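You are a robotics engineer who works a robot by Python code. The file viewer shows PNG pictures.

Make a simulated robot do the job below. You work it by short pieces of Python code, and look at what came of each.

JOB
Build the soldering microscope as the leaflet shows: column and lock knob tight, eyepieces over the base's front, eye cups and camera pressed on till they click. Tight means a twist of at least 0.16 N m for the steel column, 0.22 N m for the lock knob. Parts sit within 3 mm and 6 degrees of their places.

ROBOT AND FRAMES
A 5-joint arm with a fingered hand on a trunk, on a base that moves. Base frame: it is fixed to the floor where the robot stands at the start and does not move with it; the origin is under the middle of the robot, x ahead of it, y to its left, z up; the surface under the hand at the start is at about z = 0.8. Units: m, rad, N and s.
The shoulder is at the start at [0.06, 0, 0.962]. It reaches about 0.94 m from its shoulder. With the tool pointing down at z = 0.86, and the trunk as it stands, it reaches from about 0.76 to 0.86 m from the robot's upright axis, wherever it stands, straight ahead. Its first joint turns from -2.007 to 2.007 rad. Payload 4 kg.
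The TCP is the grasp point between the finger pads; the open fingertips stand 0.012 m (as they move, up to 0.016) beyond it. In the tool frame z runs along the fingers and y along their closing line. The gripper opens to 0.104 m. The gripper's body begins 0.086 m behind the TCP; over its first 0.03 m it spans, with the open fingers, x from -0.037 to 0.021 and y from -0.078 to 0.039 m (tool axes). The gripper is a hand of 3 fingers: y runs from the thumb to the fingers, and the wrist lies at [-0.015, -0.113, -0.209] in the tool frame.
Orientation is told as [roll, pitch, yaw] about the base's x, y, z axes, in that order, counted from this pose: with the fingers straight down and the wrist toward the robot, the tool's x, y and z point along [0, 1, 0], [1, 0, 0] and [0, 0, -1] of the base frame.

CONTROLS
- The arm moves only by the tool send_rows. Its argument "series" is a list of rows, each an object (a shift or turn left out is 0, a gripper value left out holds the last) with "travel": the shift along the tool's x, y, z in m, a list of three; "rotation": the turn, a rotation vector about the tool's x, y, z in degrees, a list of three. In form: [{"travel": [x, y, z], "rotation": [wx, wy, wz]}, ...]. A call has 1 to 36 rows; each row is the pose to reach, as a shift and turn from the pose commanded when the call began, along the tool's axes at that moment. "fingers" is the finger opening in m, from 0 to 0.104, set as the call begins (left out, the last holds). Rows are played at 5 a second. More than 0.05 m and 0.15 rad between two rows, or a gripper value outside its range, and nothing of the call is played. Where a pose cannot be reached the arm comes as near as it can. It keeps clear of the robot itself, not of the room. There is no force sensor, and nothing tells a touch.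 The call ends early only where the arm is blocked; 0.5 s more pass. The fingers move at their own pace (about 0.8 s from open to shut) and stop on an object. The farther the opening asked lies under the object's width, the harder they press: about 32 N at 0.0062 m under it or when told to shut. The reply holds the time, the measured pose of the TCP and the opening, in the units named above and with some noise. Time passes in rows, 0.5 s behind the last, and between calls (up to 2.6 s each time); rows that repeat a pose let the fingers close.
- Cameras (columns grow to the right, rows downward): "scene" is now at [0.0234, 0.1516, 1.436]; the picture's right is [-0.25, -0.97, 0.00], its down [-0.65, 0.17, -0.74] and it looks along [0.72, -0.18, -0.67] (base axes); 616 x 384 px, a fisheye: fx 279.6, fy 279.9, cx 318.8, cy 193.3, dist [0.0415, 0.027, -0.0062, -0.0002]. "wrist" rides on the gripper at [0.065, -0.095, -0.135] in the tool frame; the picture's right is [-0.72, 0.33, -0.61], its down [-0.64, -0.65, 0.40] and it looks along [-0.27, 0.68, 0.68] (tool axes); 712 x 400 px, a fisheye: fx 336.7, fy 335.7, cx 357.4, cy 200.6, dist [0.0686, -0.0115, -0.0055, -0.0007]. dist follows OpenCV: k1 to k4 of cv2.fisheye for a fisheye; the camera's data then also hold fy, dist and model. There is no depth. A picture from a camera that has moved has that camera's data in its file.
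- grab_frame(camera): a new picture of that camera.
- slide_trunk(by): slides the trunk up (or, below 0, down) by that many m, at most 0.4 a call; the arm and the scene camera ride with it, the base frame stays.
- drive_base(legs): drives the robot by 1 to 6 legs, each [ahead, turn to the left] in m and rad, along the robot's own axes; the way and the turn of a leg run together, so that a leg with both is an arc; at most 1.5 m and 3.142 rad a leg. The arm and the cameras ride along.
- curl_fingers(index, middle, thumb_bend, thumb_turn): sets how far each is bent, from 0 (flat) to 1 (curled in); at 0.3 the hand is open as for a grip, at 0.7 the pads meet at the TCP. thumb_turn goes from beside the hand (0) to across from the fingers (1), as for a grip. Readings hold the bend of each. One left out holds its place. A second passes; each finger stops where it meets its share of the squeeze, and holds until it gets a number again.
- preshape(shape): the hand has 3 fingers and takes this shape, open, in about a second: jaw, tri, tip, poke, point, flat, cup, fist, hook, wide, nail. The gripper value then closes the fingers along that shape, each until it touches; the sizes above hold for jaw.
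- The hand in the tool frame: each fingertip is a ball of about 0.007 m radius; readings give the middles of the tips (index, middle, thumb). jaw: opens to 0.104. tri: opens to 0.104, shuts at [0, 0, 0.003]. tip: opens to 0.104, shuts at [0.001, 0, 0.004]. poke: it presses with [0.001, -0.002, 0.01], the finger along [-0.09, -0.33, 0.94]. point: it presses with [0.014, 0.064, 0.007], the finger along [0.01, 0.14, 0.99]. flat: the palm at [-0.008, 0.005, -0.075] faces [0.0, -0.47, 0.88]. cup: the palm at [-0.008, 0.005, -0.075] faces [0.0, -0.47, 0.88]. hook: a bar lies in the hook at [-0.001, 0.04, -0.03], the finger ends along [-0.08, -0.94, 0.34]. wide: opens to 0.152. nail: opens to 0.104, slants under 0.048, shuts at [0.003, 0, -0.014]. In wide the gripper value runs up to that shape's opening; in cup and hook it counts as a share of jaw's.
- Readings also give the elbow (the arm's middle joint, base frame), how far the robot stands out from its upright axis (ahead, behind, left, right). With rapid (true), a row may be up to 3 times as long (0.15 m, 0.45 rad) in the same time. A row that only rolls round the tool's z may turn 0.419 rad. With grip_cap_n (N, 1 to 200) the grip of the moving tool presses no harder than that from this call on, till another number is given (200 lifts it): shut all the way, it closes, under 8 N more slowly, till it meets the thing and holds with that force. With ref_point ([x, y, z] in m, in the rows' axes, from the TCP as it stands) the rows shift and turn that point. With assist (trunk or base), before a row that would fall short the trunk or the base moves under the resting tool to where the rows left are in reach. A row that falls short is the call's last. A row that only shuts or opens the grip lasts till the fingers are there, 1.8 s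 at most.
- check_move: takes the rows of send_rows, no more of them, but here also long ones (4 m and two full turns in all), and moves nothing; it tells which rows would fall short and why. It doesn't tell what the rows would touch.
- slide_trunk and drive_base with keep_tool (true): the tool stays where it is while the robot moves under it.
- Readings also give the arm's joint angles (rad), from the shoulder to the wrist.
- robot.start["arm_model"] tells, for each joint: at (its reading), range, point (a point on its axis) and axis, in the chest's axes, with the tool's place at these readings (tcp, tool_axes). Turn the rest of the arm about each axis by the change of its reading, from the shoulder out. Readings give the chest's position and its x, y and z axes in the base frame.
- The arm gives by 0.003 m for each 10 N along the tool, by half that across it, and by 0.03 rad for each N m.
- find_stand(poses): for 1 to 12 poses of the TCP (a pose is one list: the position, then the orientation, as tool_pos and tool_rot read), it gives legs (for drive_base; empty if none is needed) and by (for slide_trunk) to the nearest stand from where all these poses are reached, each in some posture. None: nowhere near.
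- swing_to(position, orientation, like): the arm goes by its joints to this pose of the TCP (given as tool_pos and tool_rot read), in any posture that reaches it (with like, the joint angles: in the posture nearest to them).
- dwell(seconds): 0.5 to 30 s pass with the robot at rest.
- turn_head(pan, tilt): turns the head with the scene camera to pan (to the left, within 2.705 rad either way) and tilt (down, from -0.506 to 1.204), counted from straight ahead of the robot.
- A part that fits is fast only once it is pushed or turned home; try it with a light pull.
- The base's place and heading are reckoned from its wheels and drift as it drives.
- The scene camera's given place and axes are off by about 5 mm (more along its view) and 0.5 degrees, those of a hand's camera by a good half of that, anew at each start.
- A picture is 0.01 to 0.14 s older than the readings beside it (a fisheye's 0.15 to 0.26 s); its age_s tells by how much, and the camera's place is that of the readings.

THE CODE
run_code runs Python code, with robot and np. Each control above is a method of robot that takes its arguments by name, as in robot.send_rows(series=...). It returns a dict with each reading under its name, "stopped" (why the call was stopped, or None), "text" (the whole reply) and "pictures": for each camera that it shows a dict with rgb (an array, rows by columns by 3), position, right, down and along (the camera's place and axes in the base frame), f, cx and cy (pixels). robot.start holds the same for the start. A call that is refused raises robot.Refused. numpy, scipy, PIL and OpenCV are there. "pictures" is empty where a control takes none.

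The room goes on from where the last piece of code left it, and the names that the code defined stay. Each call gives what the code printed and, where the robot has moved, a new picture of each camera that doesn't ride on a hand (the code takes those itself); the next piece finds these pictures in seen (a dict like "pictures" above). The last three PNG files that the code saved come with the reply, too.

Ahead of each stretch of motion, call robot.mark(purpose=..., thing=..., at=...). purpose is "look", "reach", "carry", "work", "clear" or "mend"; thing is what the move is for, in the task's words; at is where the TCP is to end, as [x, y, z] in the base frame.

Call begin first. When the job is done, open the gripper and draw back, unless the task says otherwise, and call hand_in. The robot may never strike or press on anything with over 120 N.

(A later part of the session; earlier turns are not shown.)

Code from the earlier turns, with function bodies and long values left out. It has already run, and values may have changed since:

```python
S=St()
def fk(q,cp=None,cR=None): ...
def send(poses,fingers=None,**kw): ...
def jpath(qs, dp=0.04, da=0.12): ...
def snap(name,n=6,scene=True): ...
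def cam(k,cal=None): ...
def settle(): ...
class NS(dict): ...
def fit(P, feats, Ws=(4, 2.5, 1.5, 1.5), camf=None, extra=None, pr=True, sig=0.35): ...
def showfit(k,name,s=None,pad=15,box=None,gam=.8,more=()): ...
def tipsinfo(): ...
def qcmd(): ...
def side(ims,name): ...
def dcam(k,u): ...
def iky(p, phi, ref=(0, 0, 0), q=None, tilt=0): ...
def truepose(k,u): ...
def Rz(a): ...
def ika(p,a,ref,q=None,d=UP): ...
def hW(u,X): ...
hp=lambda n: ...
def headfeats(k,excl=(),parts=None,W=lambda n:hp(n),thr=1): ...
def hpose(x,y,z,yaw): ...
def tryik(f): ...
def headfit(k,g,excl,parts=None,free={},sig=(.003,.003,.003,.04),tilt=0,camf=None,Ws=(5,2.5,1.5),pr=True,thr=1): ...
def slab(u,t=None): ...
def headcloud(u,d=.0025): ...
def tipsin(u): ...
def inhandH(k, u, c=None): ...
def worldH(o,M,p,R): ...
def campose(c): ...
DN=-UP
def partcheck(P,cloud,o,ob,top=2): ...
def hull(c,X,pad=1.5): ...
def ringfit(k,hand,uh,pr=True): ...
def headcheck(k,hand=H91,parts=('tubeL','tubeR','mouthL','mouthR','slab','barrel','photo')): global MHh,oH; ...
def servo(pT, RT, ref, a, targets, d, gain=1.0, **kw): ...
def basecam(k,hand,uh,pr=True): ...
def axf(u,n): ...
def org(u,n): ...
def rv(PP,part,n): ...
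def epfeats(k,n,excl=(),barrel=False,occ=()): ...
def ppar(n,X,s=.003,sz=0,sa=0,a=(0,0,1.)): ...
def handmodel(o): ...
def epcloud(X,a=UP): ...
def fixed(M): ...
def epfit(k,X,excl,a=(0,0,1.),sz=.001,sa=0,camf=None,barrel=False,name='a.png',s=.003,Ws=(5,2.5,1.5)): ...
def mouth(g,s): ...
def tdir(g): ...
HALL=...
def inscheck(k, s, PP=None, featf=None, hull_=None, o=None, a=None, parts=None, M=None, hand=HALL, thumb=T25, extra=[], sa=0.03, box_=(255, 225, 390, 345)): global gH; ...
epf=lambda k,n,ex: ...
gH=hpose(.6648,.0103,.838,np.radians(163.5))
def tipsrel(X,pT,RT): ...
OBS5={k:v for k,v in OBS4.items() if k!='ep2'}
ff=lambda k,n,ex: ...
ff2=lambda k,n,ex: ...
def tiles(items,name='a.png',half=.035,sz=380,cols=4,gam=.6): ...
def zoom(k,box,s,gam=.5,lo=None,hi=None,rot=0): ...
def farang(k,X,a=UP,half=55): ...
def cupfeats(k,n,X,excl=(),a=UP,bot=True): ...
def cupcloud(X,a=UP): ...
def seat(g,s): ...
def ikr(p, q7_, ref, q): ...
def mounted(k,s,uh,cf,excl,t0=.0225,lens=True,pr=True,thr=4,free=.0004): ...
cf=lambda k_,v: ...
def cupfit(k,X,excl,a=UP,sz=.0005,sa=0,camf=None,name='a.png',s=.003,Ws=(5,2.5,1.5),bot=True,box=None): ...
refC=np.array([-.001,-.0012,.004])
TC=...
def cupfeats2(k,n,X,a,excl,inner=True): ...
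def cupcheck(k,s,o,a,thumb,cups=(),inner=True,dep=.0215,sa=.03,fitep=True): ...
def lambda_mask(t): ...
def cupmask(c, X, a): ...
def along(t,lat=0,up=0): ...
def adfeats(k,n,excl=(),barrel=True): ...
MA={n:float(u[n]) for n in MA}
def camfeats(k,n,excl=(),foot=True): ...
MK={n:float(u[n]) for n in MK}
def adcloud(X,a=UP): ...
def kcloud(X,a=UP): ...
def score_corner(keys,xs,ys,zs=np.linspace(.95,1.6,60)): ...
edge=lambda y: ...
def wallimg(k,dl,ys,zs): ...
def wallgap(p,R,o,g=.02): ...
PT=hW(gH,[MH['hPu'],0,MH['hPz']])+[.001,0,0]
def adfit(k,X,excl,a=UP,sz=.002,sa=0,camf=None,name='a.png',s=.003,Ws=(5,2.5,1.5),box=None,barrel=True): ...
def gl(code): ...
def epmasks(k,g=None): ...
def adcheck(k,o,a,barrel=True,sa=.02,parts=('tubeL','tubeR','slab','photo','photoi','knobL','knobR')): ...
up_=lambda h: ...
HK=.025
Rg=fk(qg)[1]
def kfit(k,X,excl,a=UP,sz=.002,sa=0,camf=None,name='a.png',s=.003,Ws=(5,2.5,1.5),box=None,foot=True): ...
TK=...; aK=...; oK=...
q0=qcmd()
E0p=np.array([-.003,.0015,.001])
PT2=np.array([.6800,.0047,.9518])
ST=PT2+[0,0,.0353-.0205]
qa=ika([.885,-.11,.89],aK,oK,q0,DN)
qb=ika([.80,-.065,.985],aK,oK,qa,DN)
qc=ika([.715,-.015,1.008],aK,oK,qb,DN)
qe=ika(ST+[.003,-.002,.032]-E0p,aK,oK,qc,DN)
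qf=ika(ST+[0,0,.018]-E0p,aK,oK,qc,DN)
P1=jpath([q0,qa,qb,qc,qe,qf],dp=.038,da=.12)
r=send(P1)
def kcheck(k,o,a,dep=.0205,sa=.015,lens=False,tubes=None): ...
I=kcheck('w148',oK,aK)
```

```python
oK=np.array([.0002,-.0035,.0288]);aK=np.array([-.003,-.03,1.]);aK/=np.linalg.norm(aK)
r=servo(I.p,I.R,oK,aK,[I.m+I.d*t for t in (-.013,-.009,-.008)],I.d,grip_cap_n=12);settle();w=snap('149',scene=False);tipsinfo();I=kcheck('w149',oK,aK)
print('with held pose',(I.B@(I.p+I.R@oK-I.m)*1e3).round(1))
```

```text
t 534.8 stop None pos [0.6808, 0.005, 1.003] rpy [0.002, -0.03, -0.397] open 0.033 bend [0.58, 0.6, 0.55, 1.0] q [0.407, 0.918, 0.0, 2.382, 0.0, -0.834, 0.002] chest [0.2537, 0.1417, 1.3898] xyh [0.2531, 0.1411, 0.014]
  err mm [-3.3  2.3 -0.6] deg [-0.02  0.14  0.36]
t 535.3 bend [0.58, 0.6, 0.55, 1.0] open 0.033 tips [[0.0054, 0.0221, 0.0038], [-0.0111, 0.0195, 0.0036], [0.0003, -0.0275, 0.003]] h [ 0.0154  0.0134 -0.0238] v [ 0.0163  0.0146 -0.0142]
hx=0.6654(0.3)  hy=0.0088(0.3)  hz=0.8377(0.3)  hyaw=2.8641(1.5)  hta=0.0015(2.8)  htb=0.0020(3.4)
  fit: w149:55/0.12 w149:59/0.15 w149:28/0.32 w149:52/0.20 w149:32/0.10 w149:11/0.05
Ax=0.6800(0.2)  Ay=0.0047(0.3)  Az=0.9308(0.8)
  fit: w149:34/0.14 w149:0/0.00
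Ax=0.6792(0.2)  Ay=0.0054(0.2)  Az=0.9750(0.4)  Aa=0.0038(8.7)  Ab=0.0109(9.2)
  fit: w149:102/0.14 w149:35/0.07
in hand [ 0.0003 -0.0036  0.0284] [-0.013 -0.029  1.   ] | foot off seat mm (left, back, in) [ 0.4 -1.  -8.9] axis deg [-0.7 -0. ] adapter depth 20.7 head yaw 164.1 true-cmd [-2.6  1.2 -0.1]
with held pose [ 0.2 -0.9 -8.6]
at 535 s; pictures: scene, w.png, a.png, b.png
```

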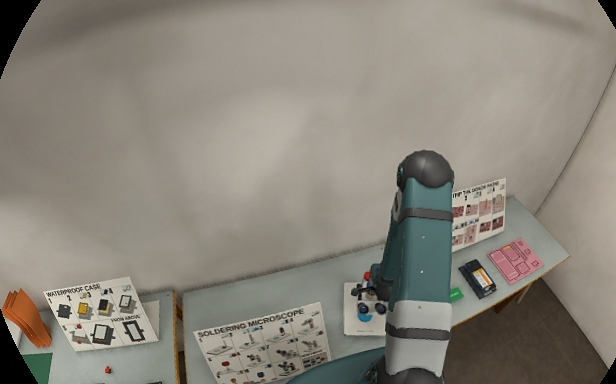

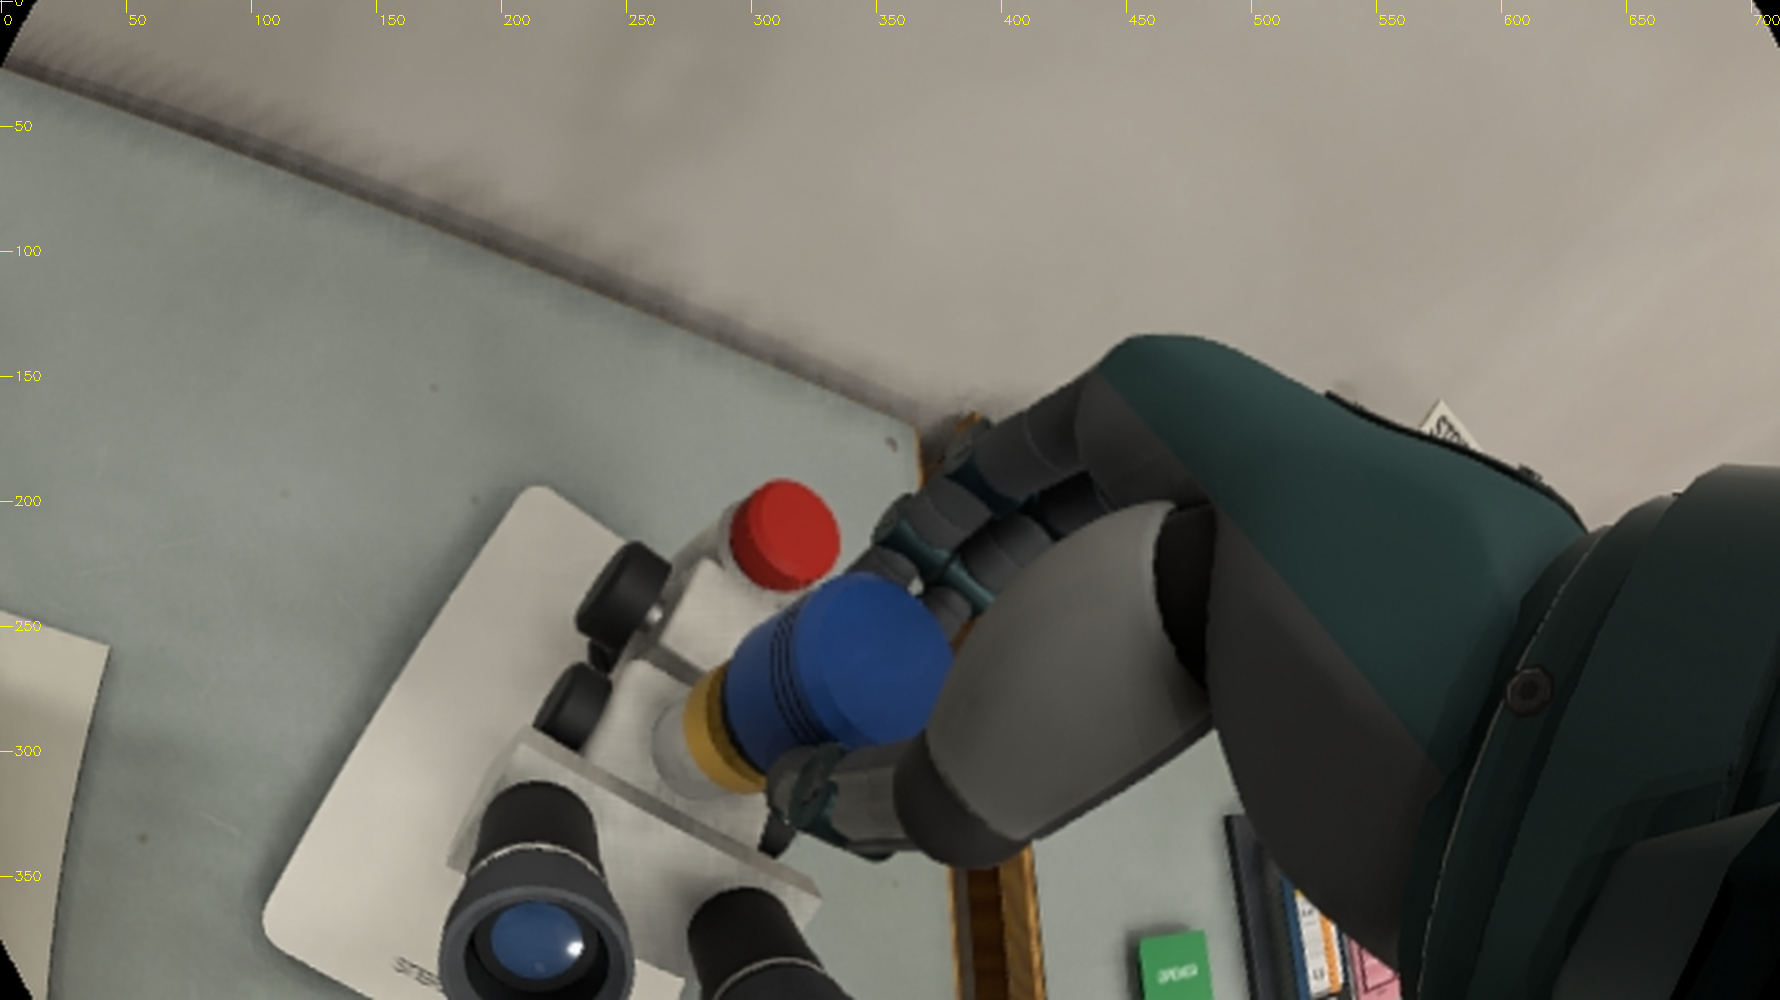

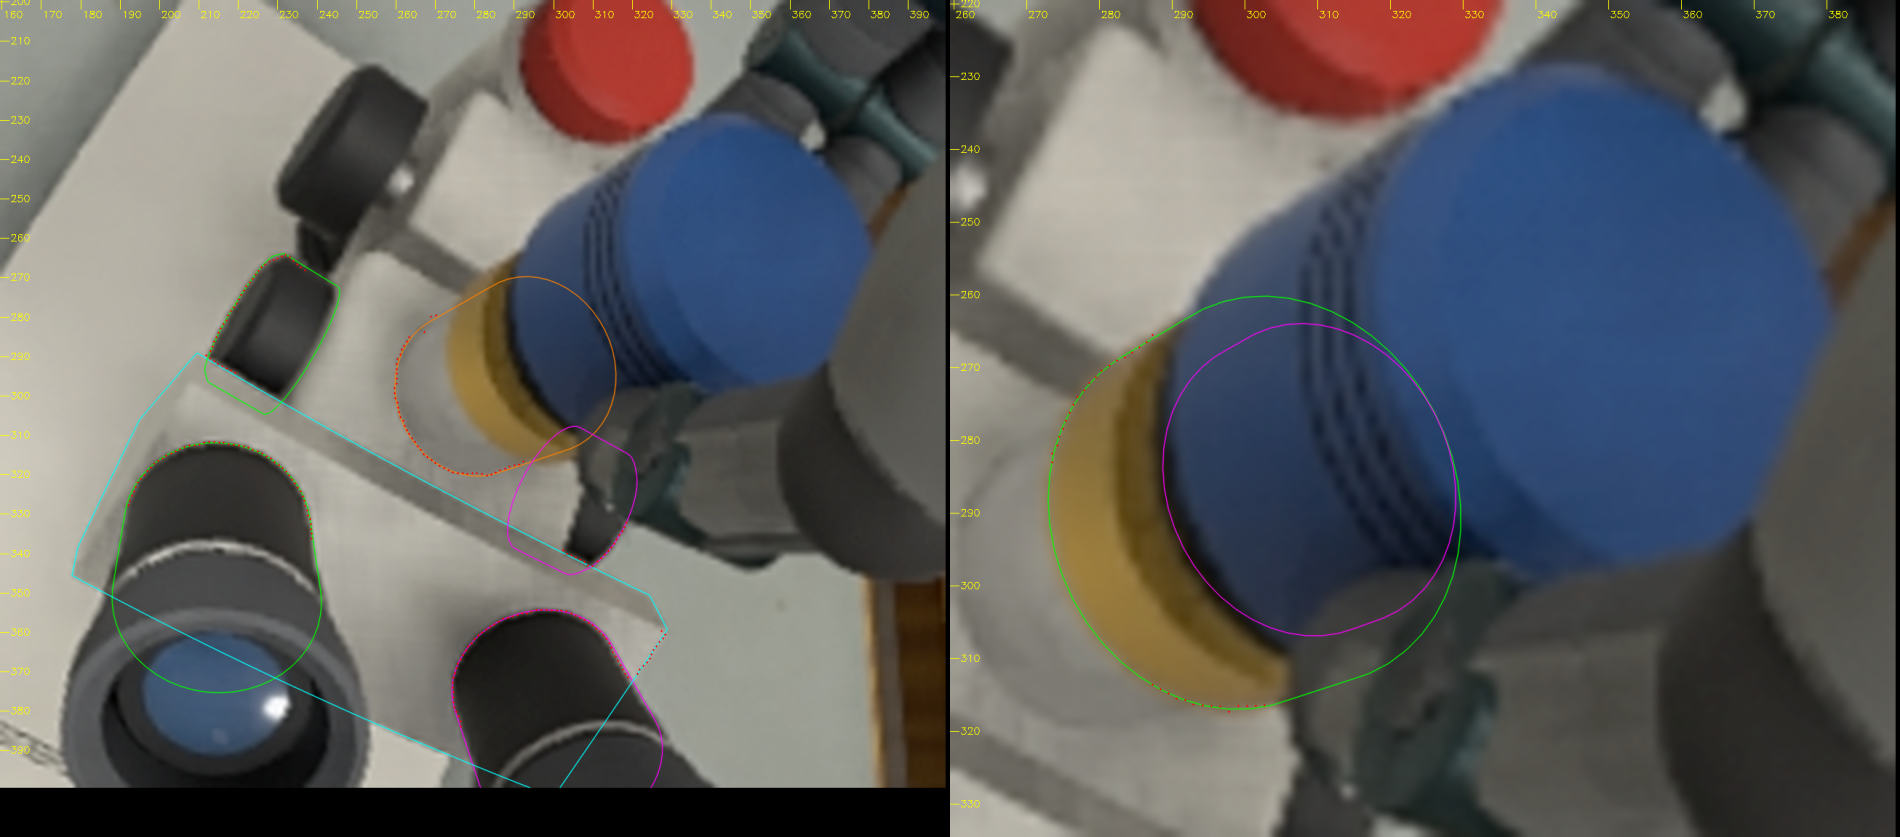

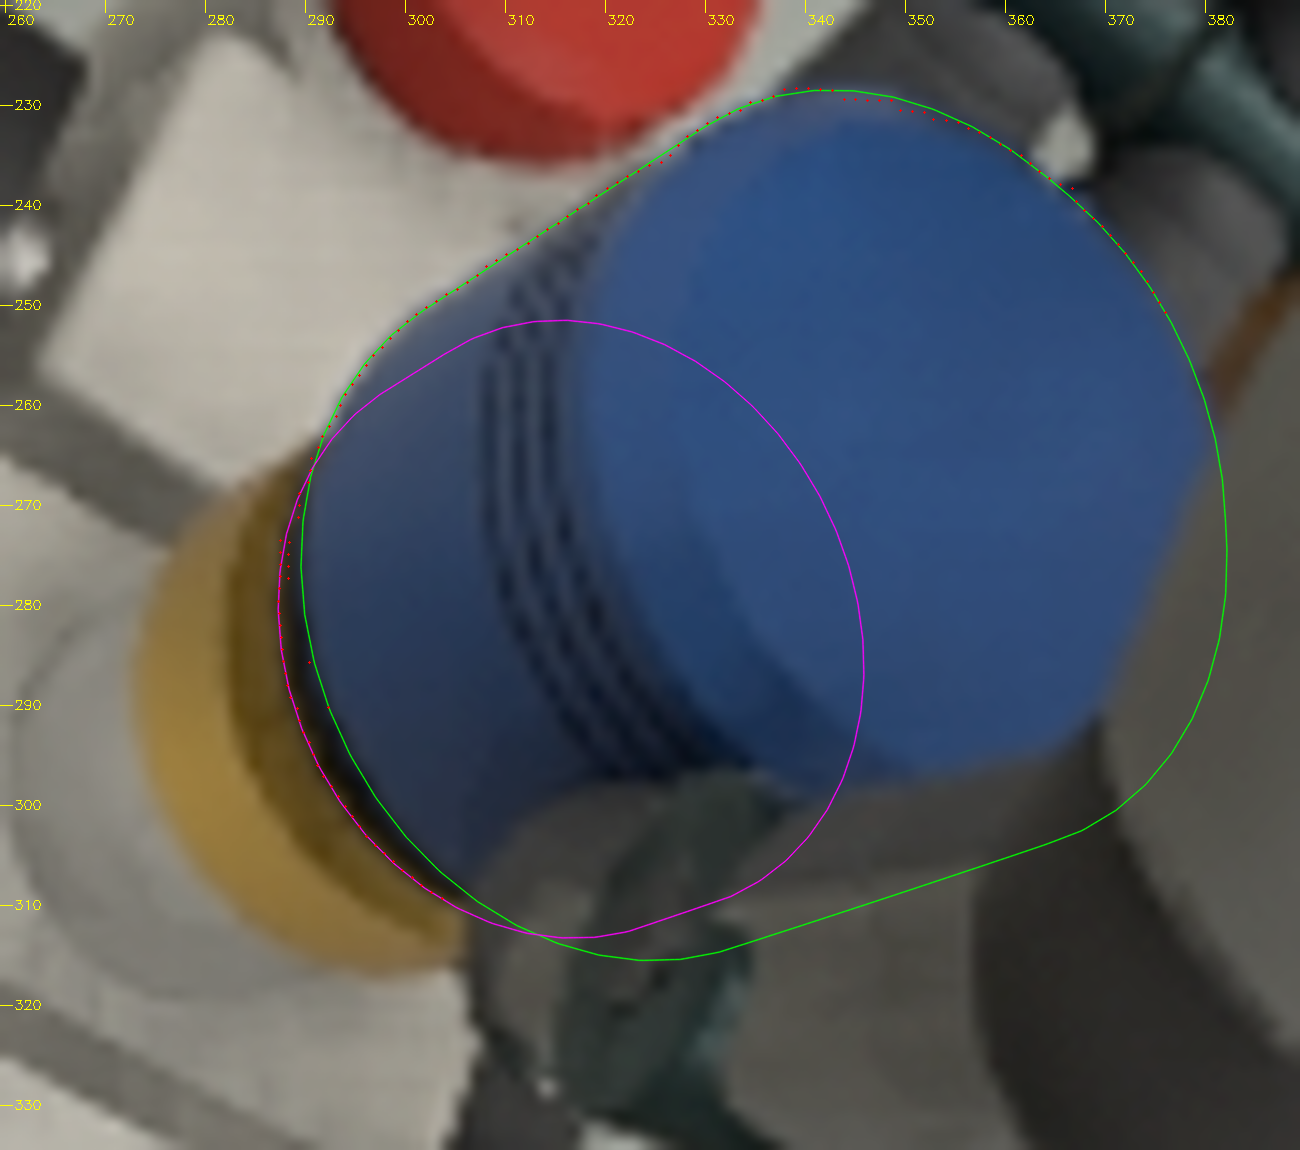

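```python
r=servo(I.p,I.R,oK,aK,[I.m+I.d*t for t in (-.0065,-.004,-.002,-.001)],I.d);settle();w=snap('150',scene=False);tipsinfo();I=kcheck('w150',oK,aK)
print('with held pose',(I.B@(I.p+I.R@oK-I.m)*1e3).round(1))
```

```text
t 536.7 stop None pos [0.6823, 0.0036, 0.9964] rpy [0.007, -0.028, -0.403] open 0.033 bend [0.58, 0.6, 0.55, 1.0] q [0.408, 0.946, 0.0, 2.367, 0.0, -0.845, 0.009] chest [0.2539, 0.1417, 1.3898] xyh [0.2531, 0.1411, 0.014]
  err mm [-2.6  1.4  0.4] deg [0.24 0.18 0.15]
t 537.2 bend [0.58, 0.6, 0.55, 1.0] open 0.0329 tips [[0.0063, 0.0235, 0.0043], [-0.0111, 0.0195, 0.0036], [0.0003, -0.0275, 0.003]] h [ 0.0162  0.0134 -0.0238] v [ 0.0176  0.0146 -0.0142]
hx=0.6657(0.3)  hy=0.0086(0.2)  hz=0.8379(0.3)  hyaw=2.8635(1.3)  hta=0.0013(2.5)  htb=0.0008(3.3)
  fit: w150:62/0.17 w150:66/0.16 w150:27/0.21 w150:56/0.18 w150:31/0.09 w150:10/0.06
Ax=0.6802(0.2)  Ay=0.0047(0.3)  Az=0.9309(0.8)
  fit: w150:27/0.10 w150:0/0.00
Ax=0.6798(0.2)  Ay=0.0054(0.2)  Az=0.9681(0.4)  Aa=0.0070(8.6)  Ab=0.0050(8.9)
  fit: w150:106/0.18 w150:36/0.21
in hand [ 0.0008 -0.0039  0.0281] [-0.013 -0.033  0.999] | foot off seat mm (left, back, in) [ 0.5 -0.6 -1.9] axis deg [-0.4 -0.3] adapter depth 20.8 head yaw 164.1 true-cmd [-2.6  1.1  0.3]
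with held pose [-0.1 -0.2 -1.2]
at 537 s; pictures: scene, w.png, a.png, b.png
```

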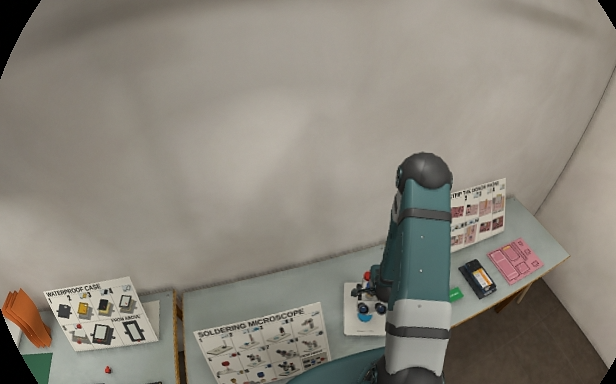

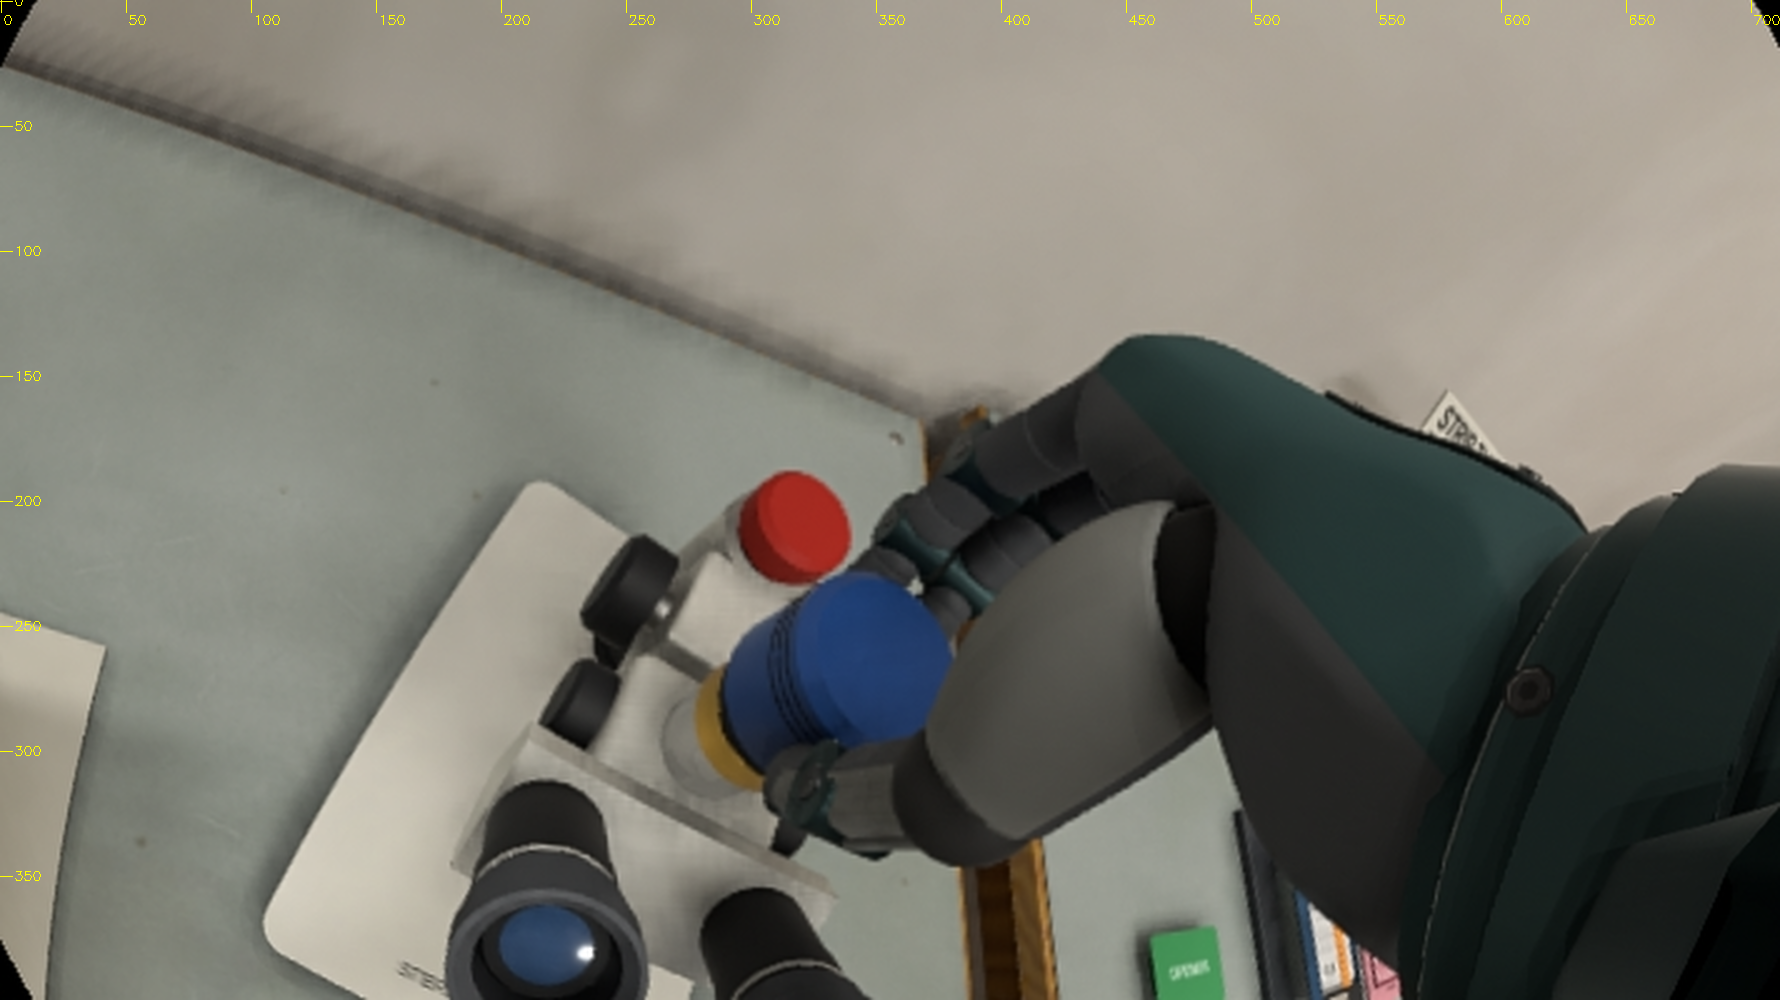

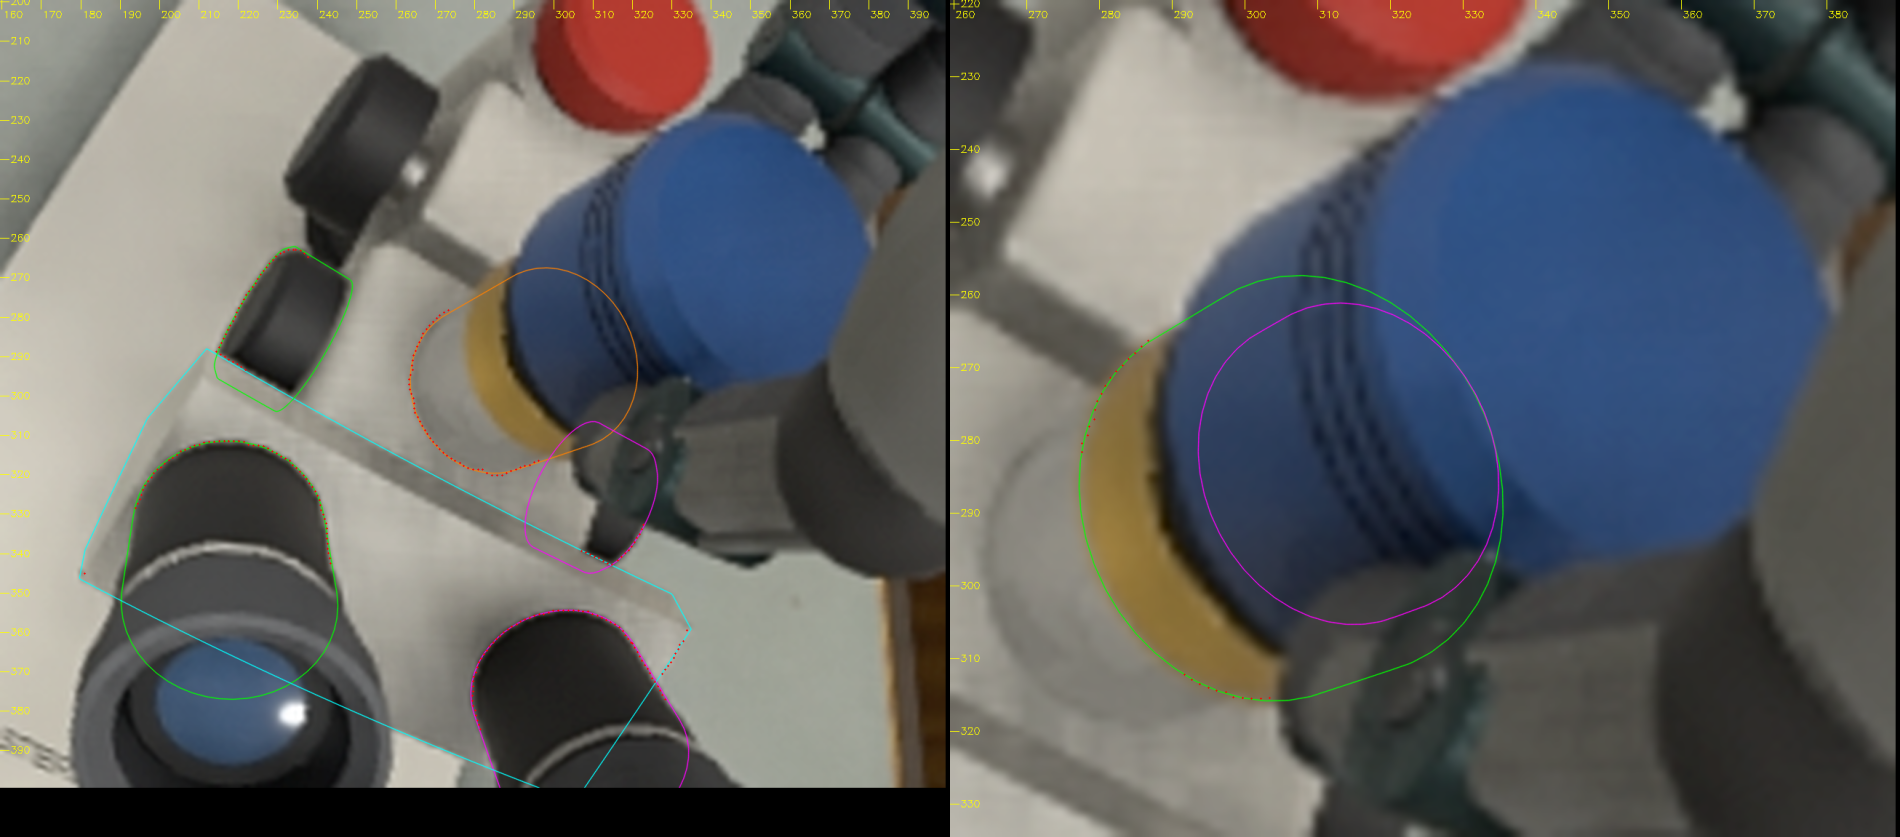

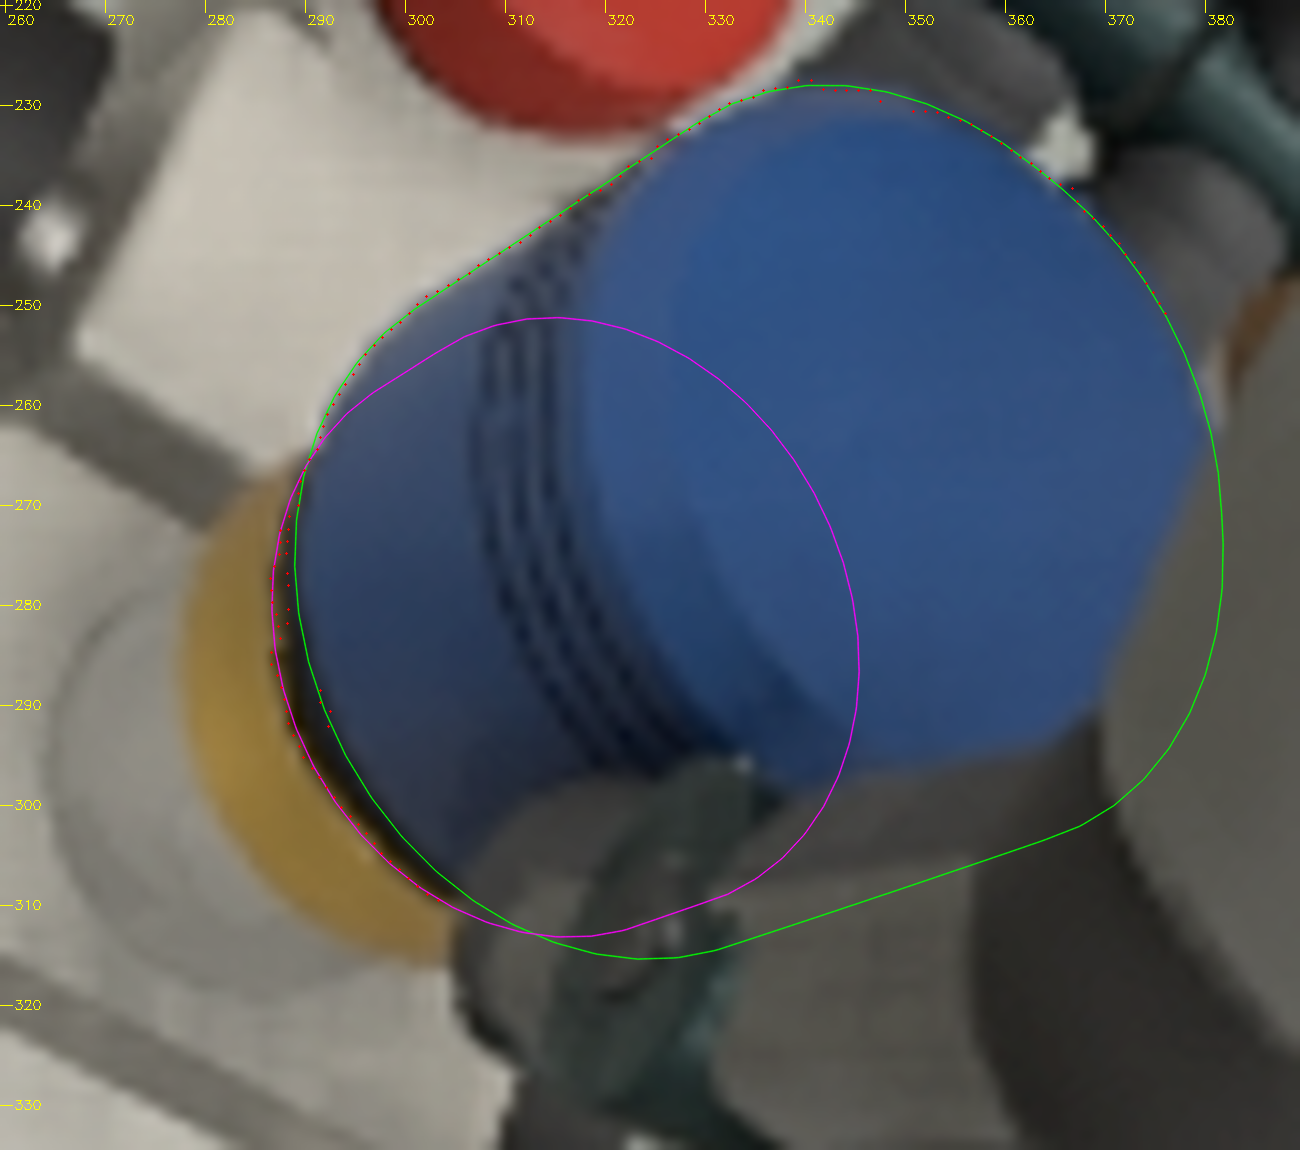

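```python
print(S.Cp, S.CR, oK, aK, DN)
print(qcmd())
```

```text
[0.6849 0.0022 0.996 ] [[ 0.3944  0.9184  0.0316]
 [ 0.9189 -0.3944 -0.0088]
 [ 0.0044  0.0325 -0.9995]] [ 0.0002 -0.0035  0.0288] [-0.003  -0.03    0.9995] [-0. -0. -1.]
[ 0.4138  0.9484  0.      2.3583  0.     -0.8436  0.0071]
at 537 s; pictures: none, as the robot has not moved
```

```python
q0=qcmd();Xc=S.Cp+S.CR@oK;dC=S.CR@aK
fK=lambda t:fk(ika(Xc+DN*t,aK,oK,q0,dC))
robot.mark(purpose='work',thing='camera',at=fK(.008)[0].tolist())
r=send([fK(t) for t in (.002,.0045,.007,.008,.008)],grip_cap_n=15)
tipsinfo()
w=snap('151')
```

```text
t 538.3 stop None pos [0.6818, 0.0035, 0.9936] rpy [0.006, -0.032, -0.403] open 0.0329 bend [0.59, 0.6, 0.55, 1.0] q [0.408, 0.958, 0.0, 2.358, 0.0, -0.85, 0.009] chest [0.2517, 0.1421, 1.3893] xyh [0.2531, 0.1411, 0.014]
  err mm [-3.1  1.3  5.6] deg [ 0.1  -0.01  0.14]
t 538.3 bend [0.59, 0.6, 0.55, 1.0] open 0.0329 tips [[0.0059, 0.0221, 0.004], [-0.0111, 0.0195, 0.0036], [0.0003, -0.0275, 0.003]] h [ 0.0152  0.0134 -0.0238] v [ 0.0165  0.0146 -0.0142]
at 538 s; pictures: scene, w.png
```

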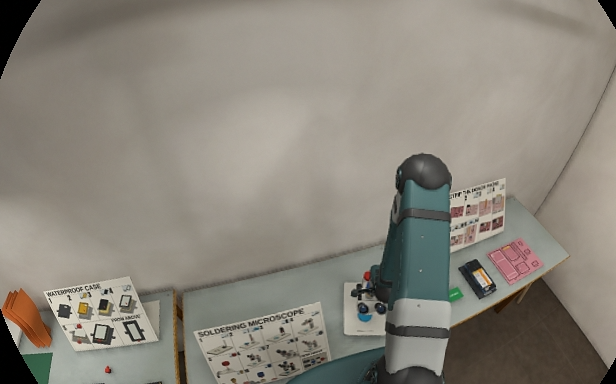

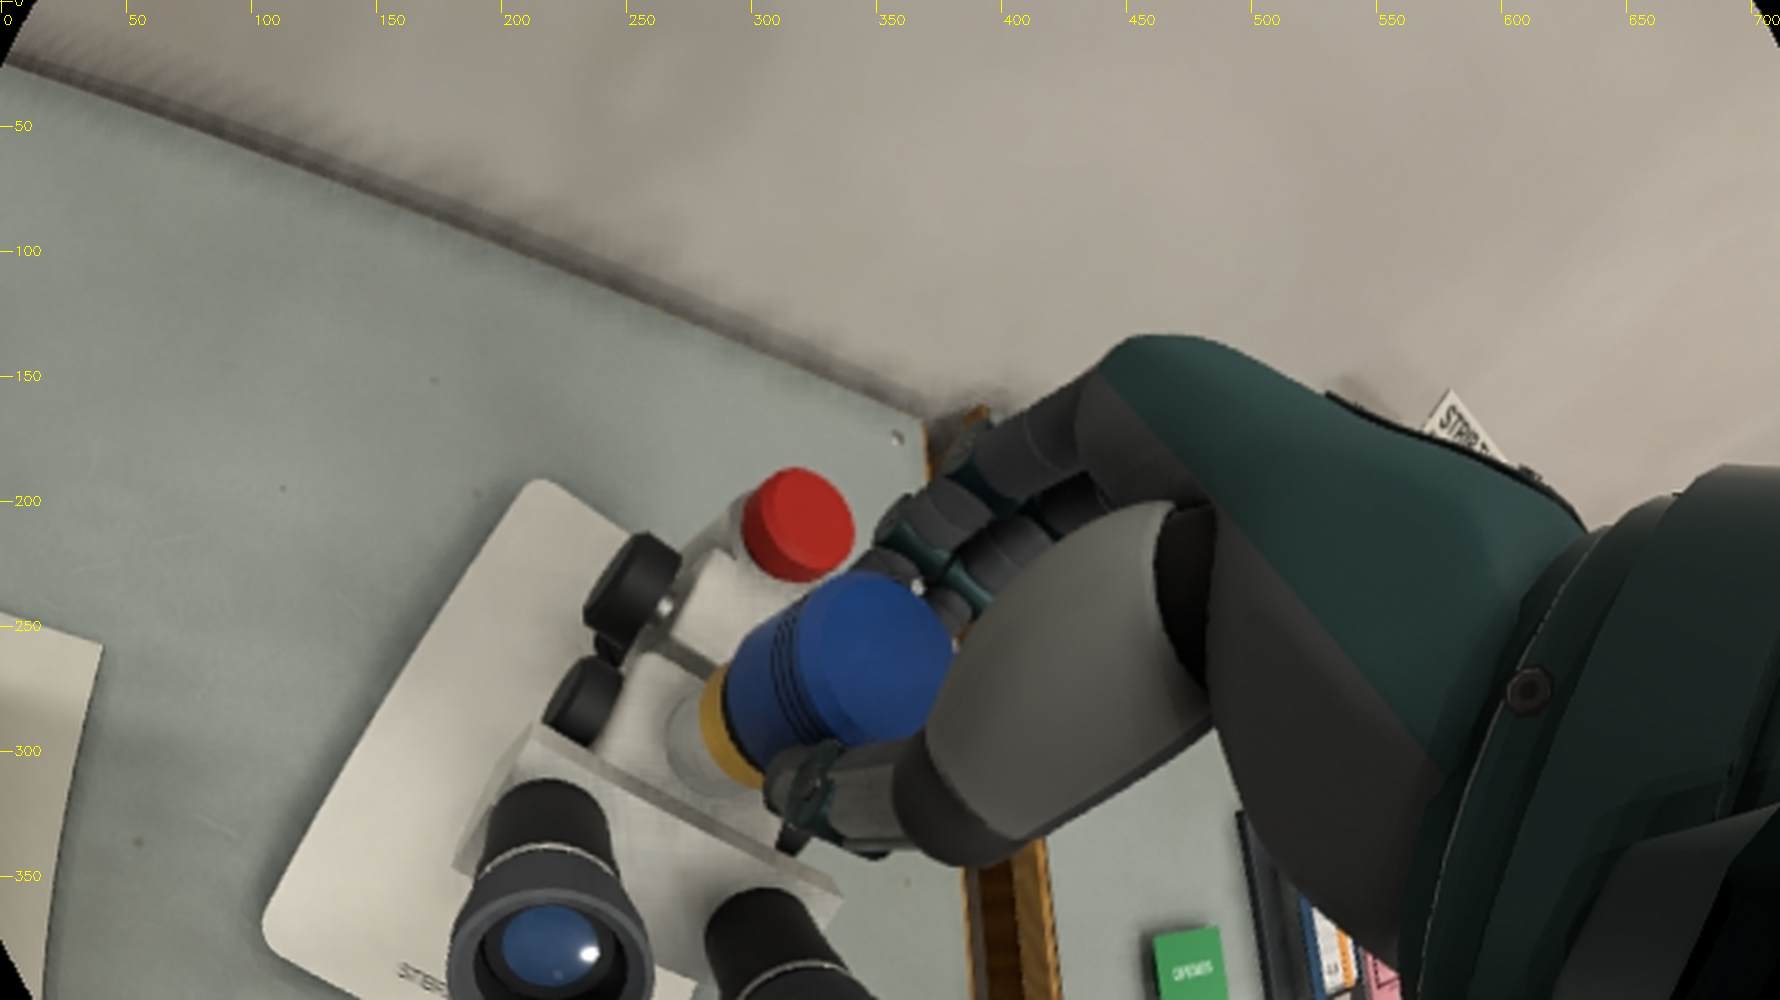

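```python
I1=kcheck('w151',oK,aK)
```

```text
hx=0.6658(0.3)  hy=0.0087(0.2)  hz=0.8382(0.3)  hyaw=2.8635(1.3)  hta=-0.0005(2.5)  htb=0.0014(3.1)
  fit: w151:65/0.14 w151:70/0.20 w151:28/0.31 w151:55/0.22 w151:30/0.09 w151:9/0.13
Ax=0.6804(0.2)  Ay=0.0050(0.3)  Az=0.9311(0.8)
  fit: w151:24/0.12 w151:0/0.00
Ax=0.6803(0.2)  Ay=0.0050(0.2)  Az=0.9656(0.4)  Aa=0.0108(9.3)  Ab=-0.0007(9.7)
  fit: w151:99/0.18 w151:35/0.13
in hand [ 0.0004 -0.0037  0.0277] [-0.008 -0.041  0.999] | foot off seat mm (left, back, in) [-0.1 -0.1  0.8] axis deg [-0.1 -0.6] adapter depth 20.8 head yaw 164.1 true-cmd [-2.2  1.1  5.4]
at 538 s; pictures: a.png, b.png
```

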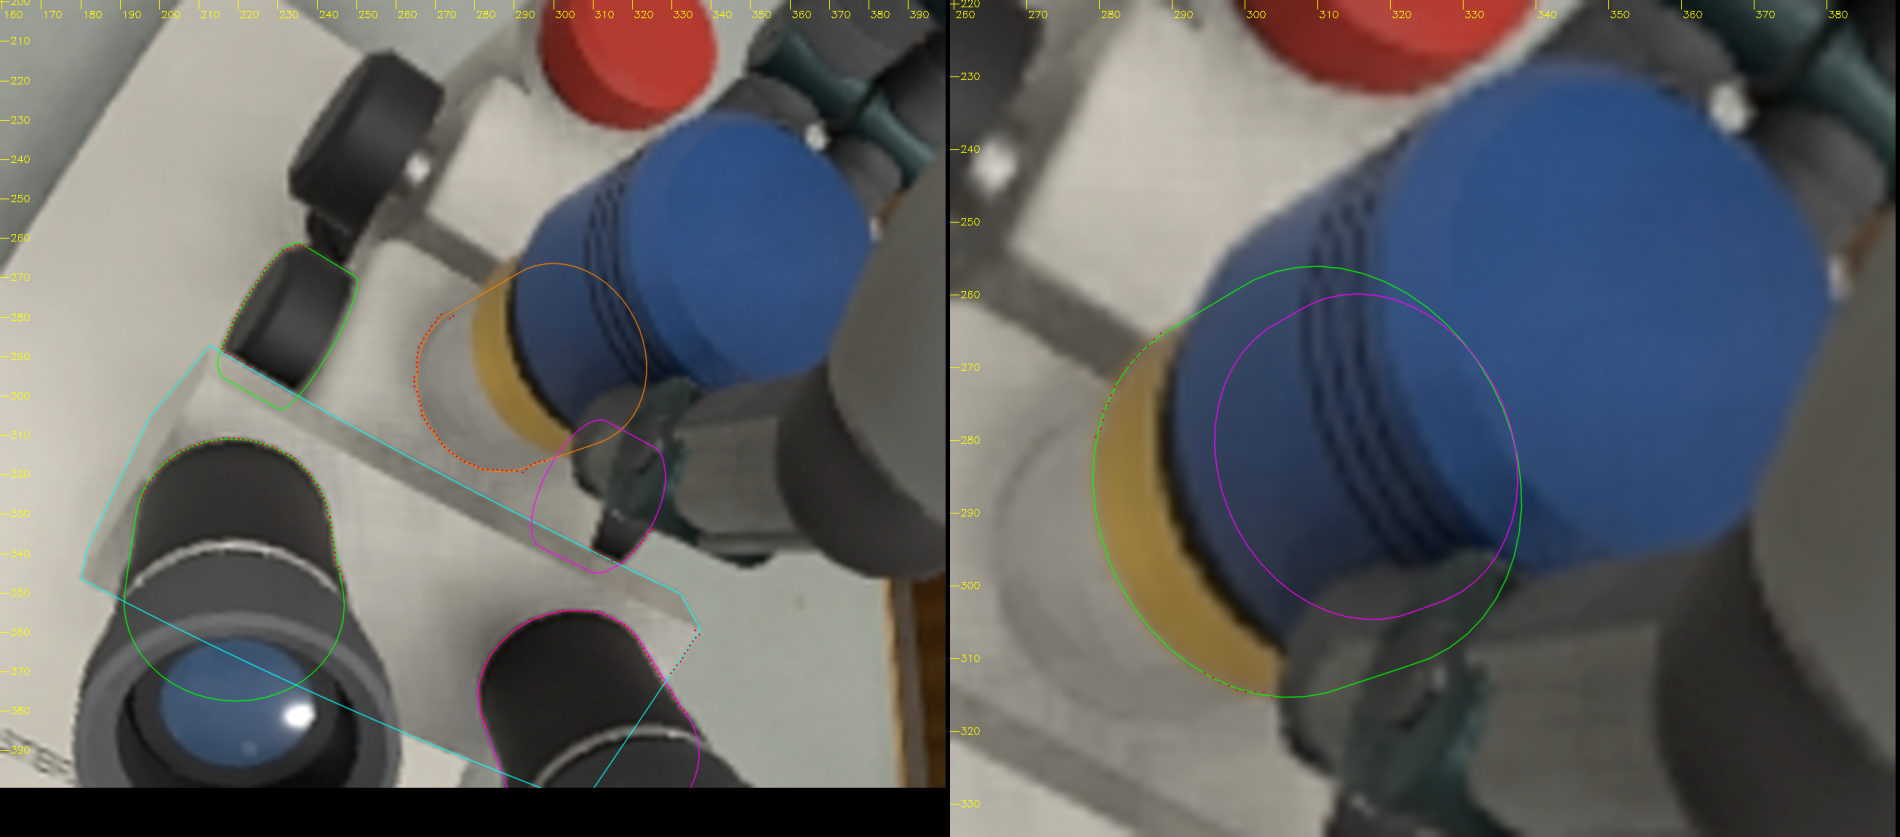

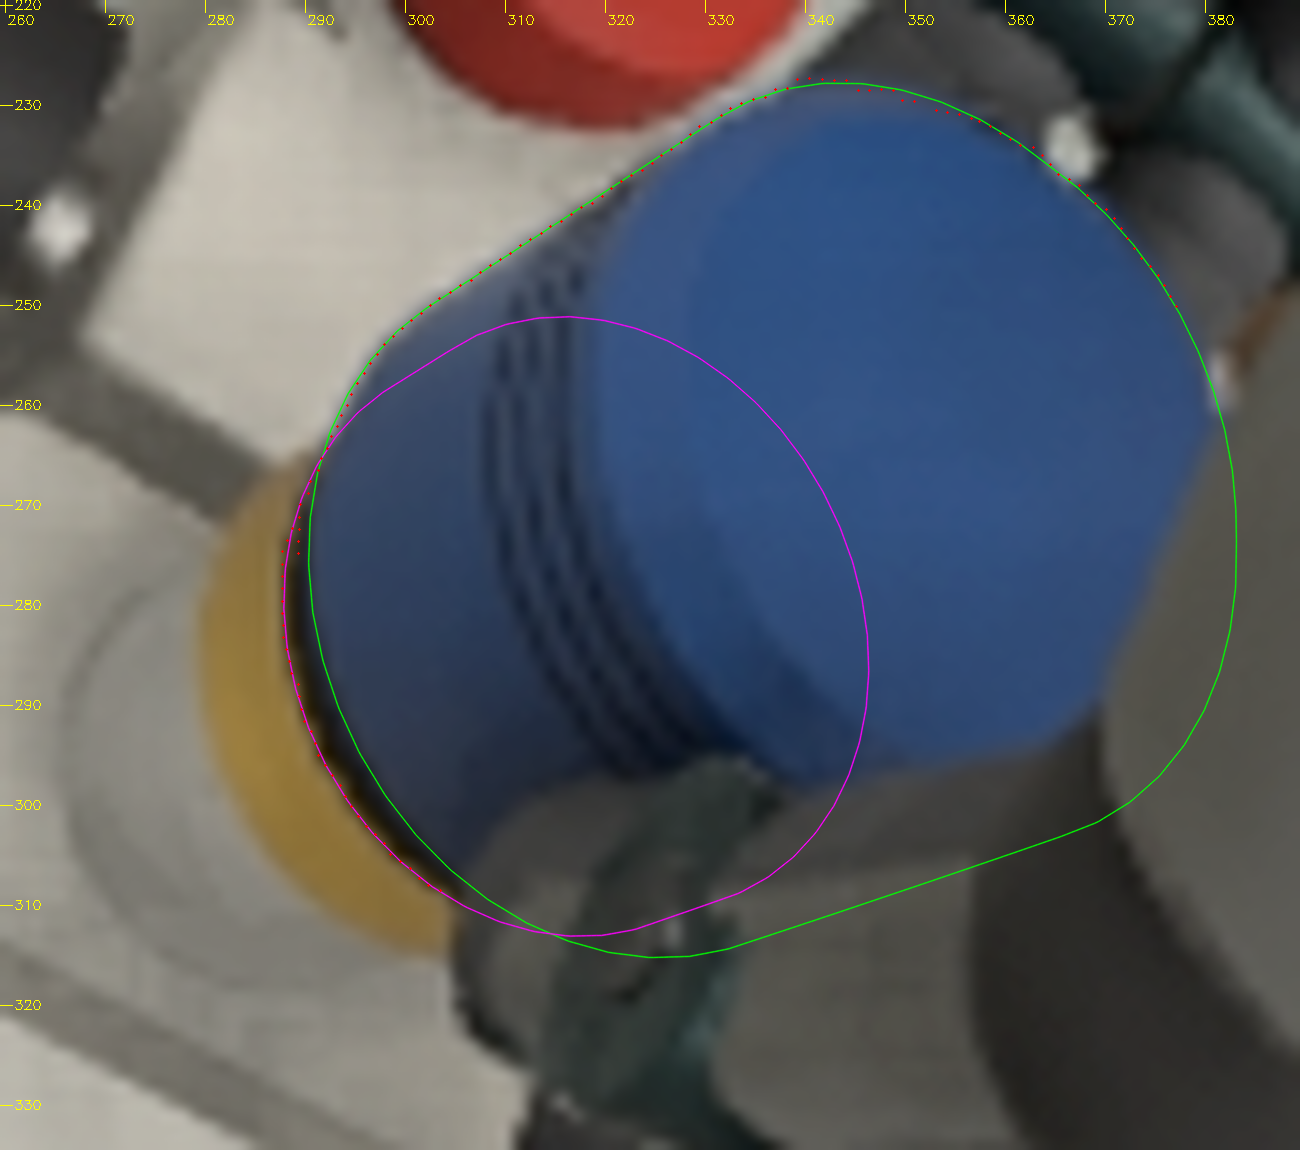

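```python
robot.mark(purpose='work',thing='camera',at=fK(-.002)[0].tolist())
r=send([fK(t) for t in (.003,-.0005,-.002)])
settle()
w=snap('152')
I2=kcheck('w152',oK,aK,dep=.018)
```

```text
t 539.2 stop None pos [0.6814, 0.0032, 0.9976] rpy [0.005, -0.027, -0.402] open 0.0322 bend [0.58, 0.6, 0.55, 1.0] q [0.408, 0.939, 0.0, 2.37, 0.0, -0.841, 0.009] chest [0.2542, 0.1411, 1.3884] xyh [0.2531, 0.1411, 0.014]
  err mm [-3.5  1.  -0.4] deg [0.16 0.28 0.14]
hx=0.6656(0.3)  hy=0.0086(0.2)  hz=0.8379(0.3)  hyaw=2.8638(1.3)  hta=0.0014(2.5)  htb=0.0021(3.2)
  fit: w152:62/0.11 w152:67/0.16 w152:29/0.15 w152:57/0.27 w152:31/0.07 w152:11/0.07
Ax=0.6803(0.2)  Ay=0.0046(0.3)  Az=0.9343(0.8)
  fit: w152:25/0.13 w152:0/0.00
Ax=0.6801(0.2)  Ay=0.0048(0.2)  Az=0.9695(0.4)  Aa=-0.0003(9.0)  Ab=0.0034(9.7)
  fit: w152:103/0.20 w152:36/0.05
in hand [ 0.0006 -0.0035  0.0284] [-0.009 -0.026  1.   ] | foot off seat mm (left, back, in) [ 0.1 -0.2  0. ] axis deg [-0.2  0.1] adapter depth 17.4 head yaw 164.1 true-cmd [-2.7  0.8 -0. ]
at 540 s; pictures: scene, w.png, a.png, b.png
```

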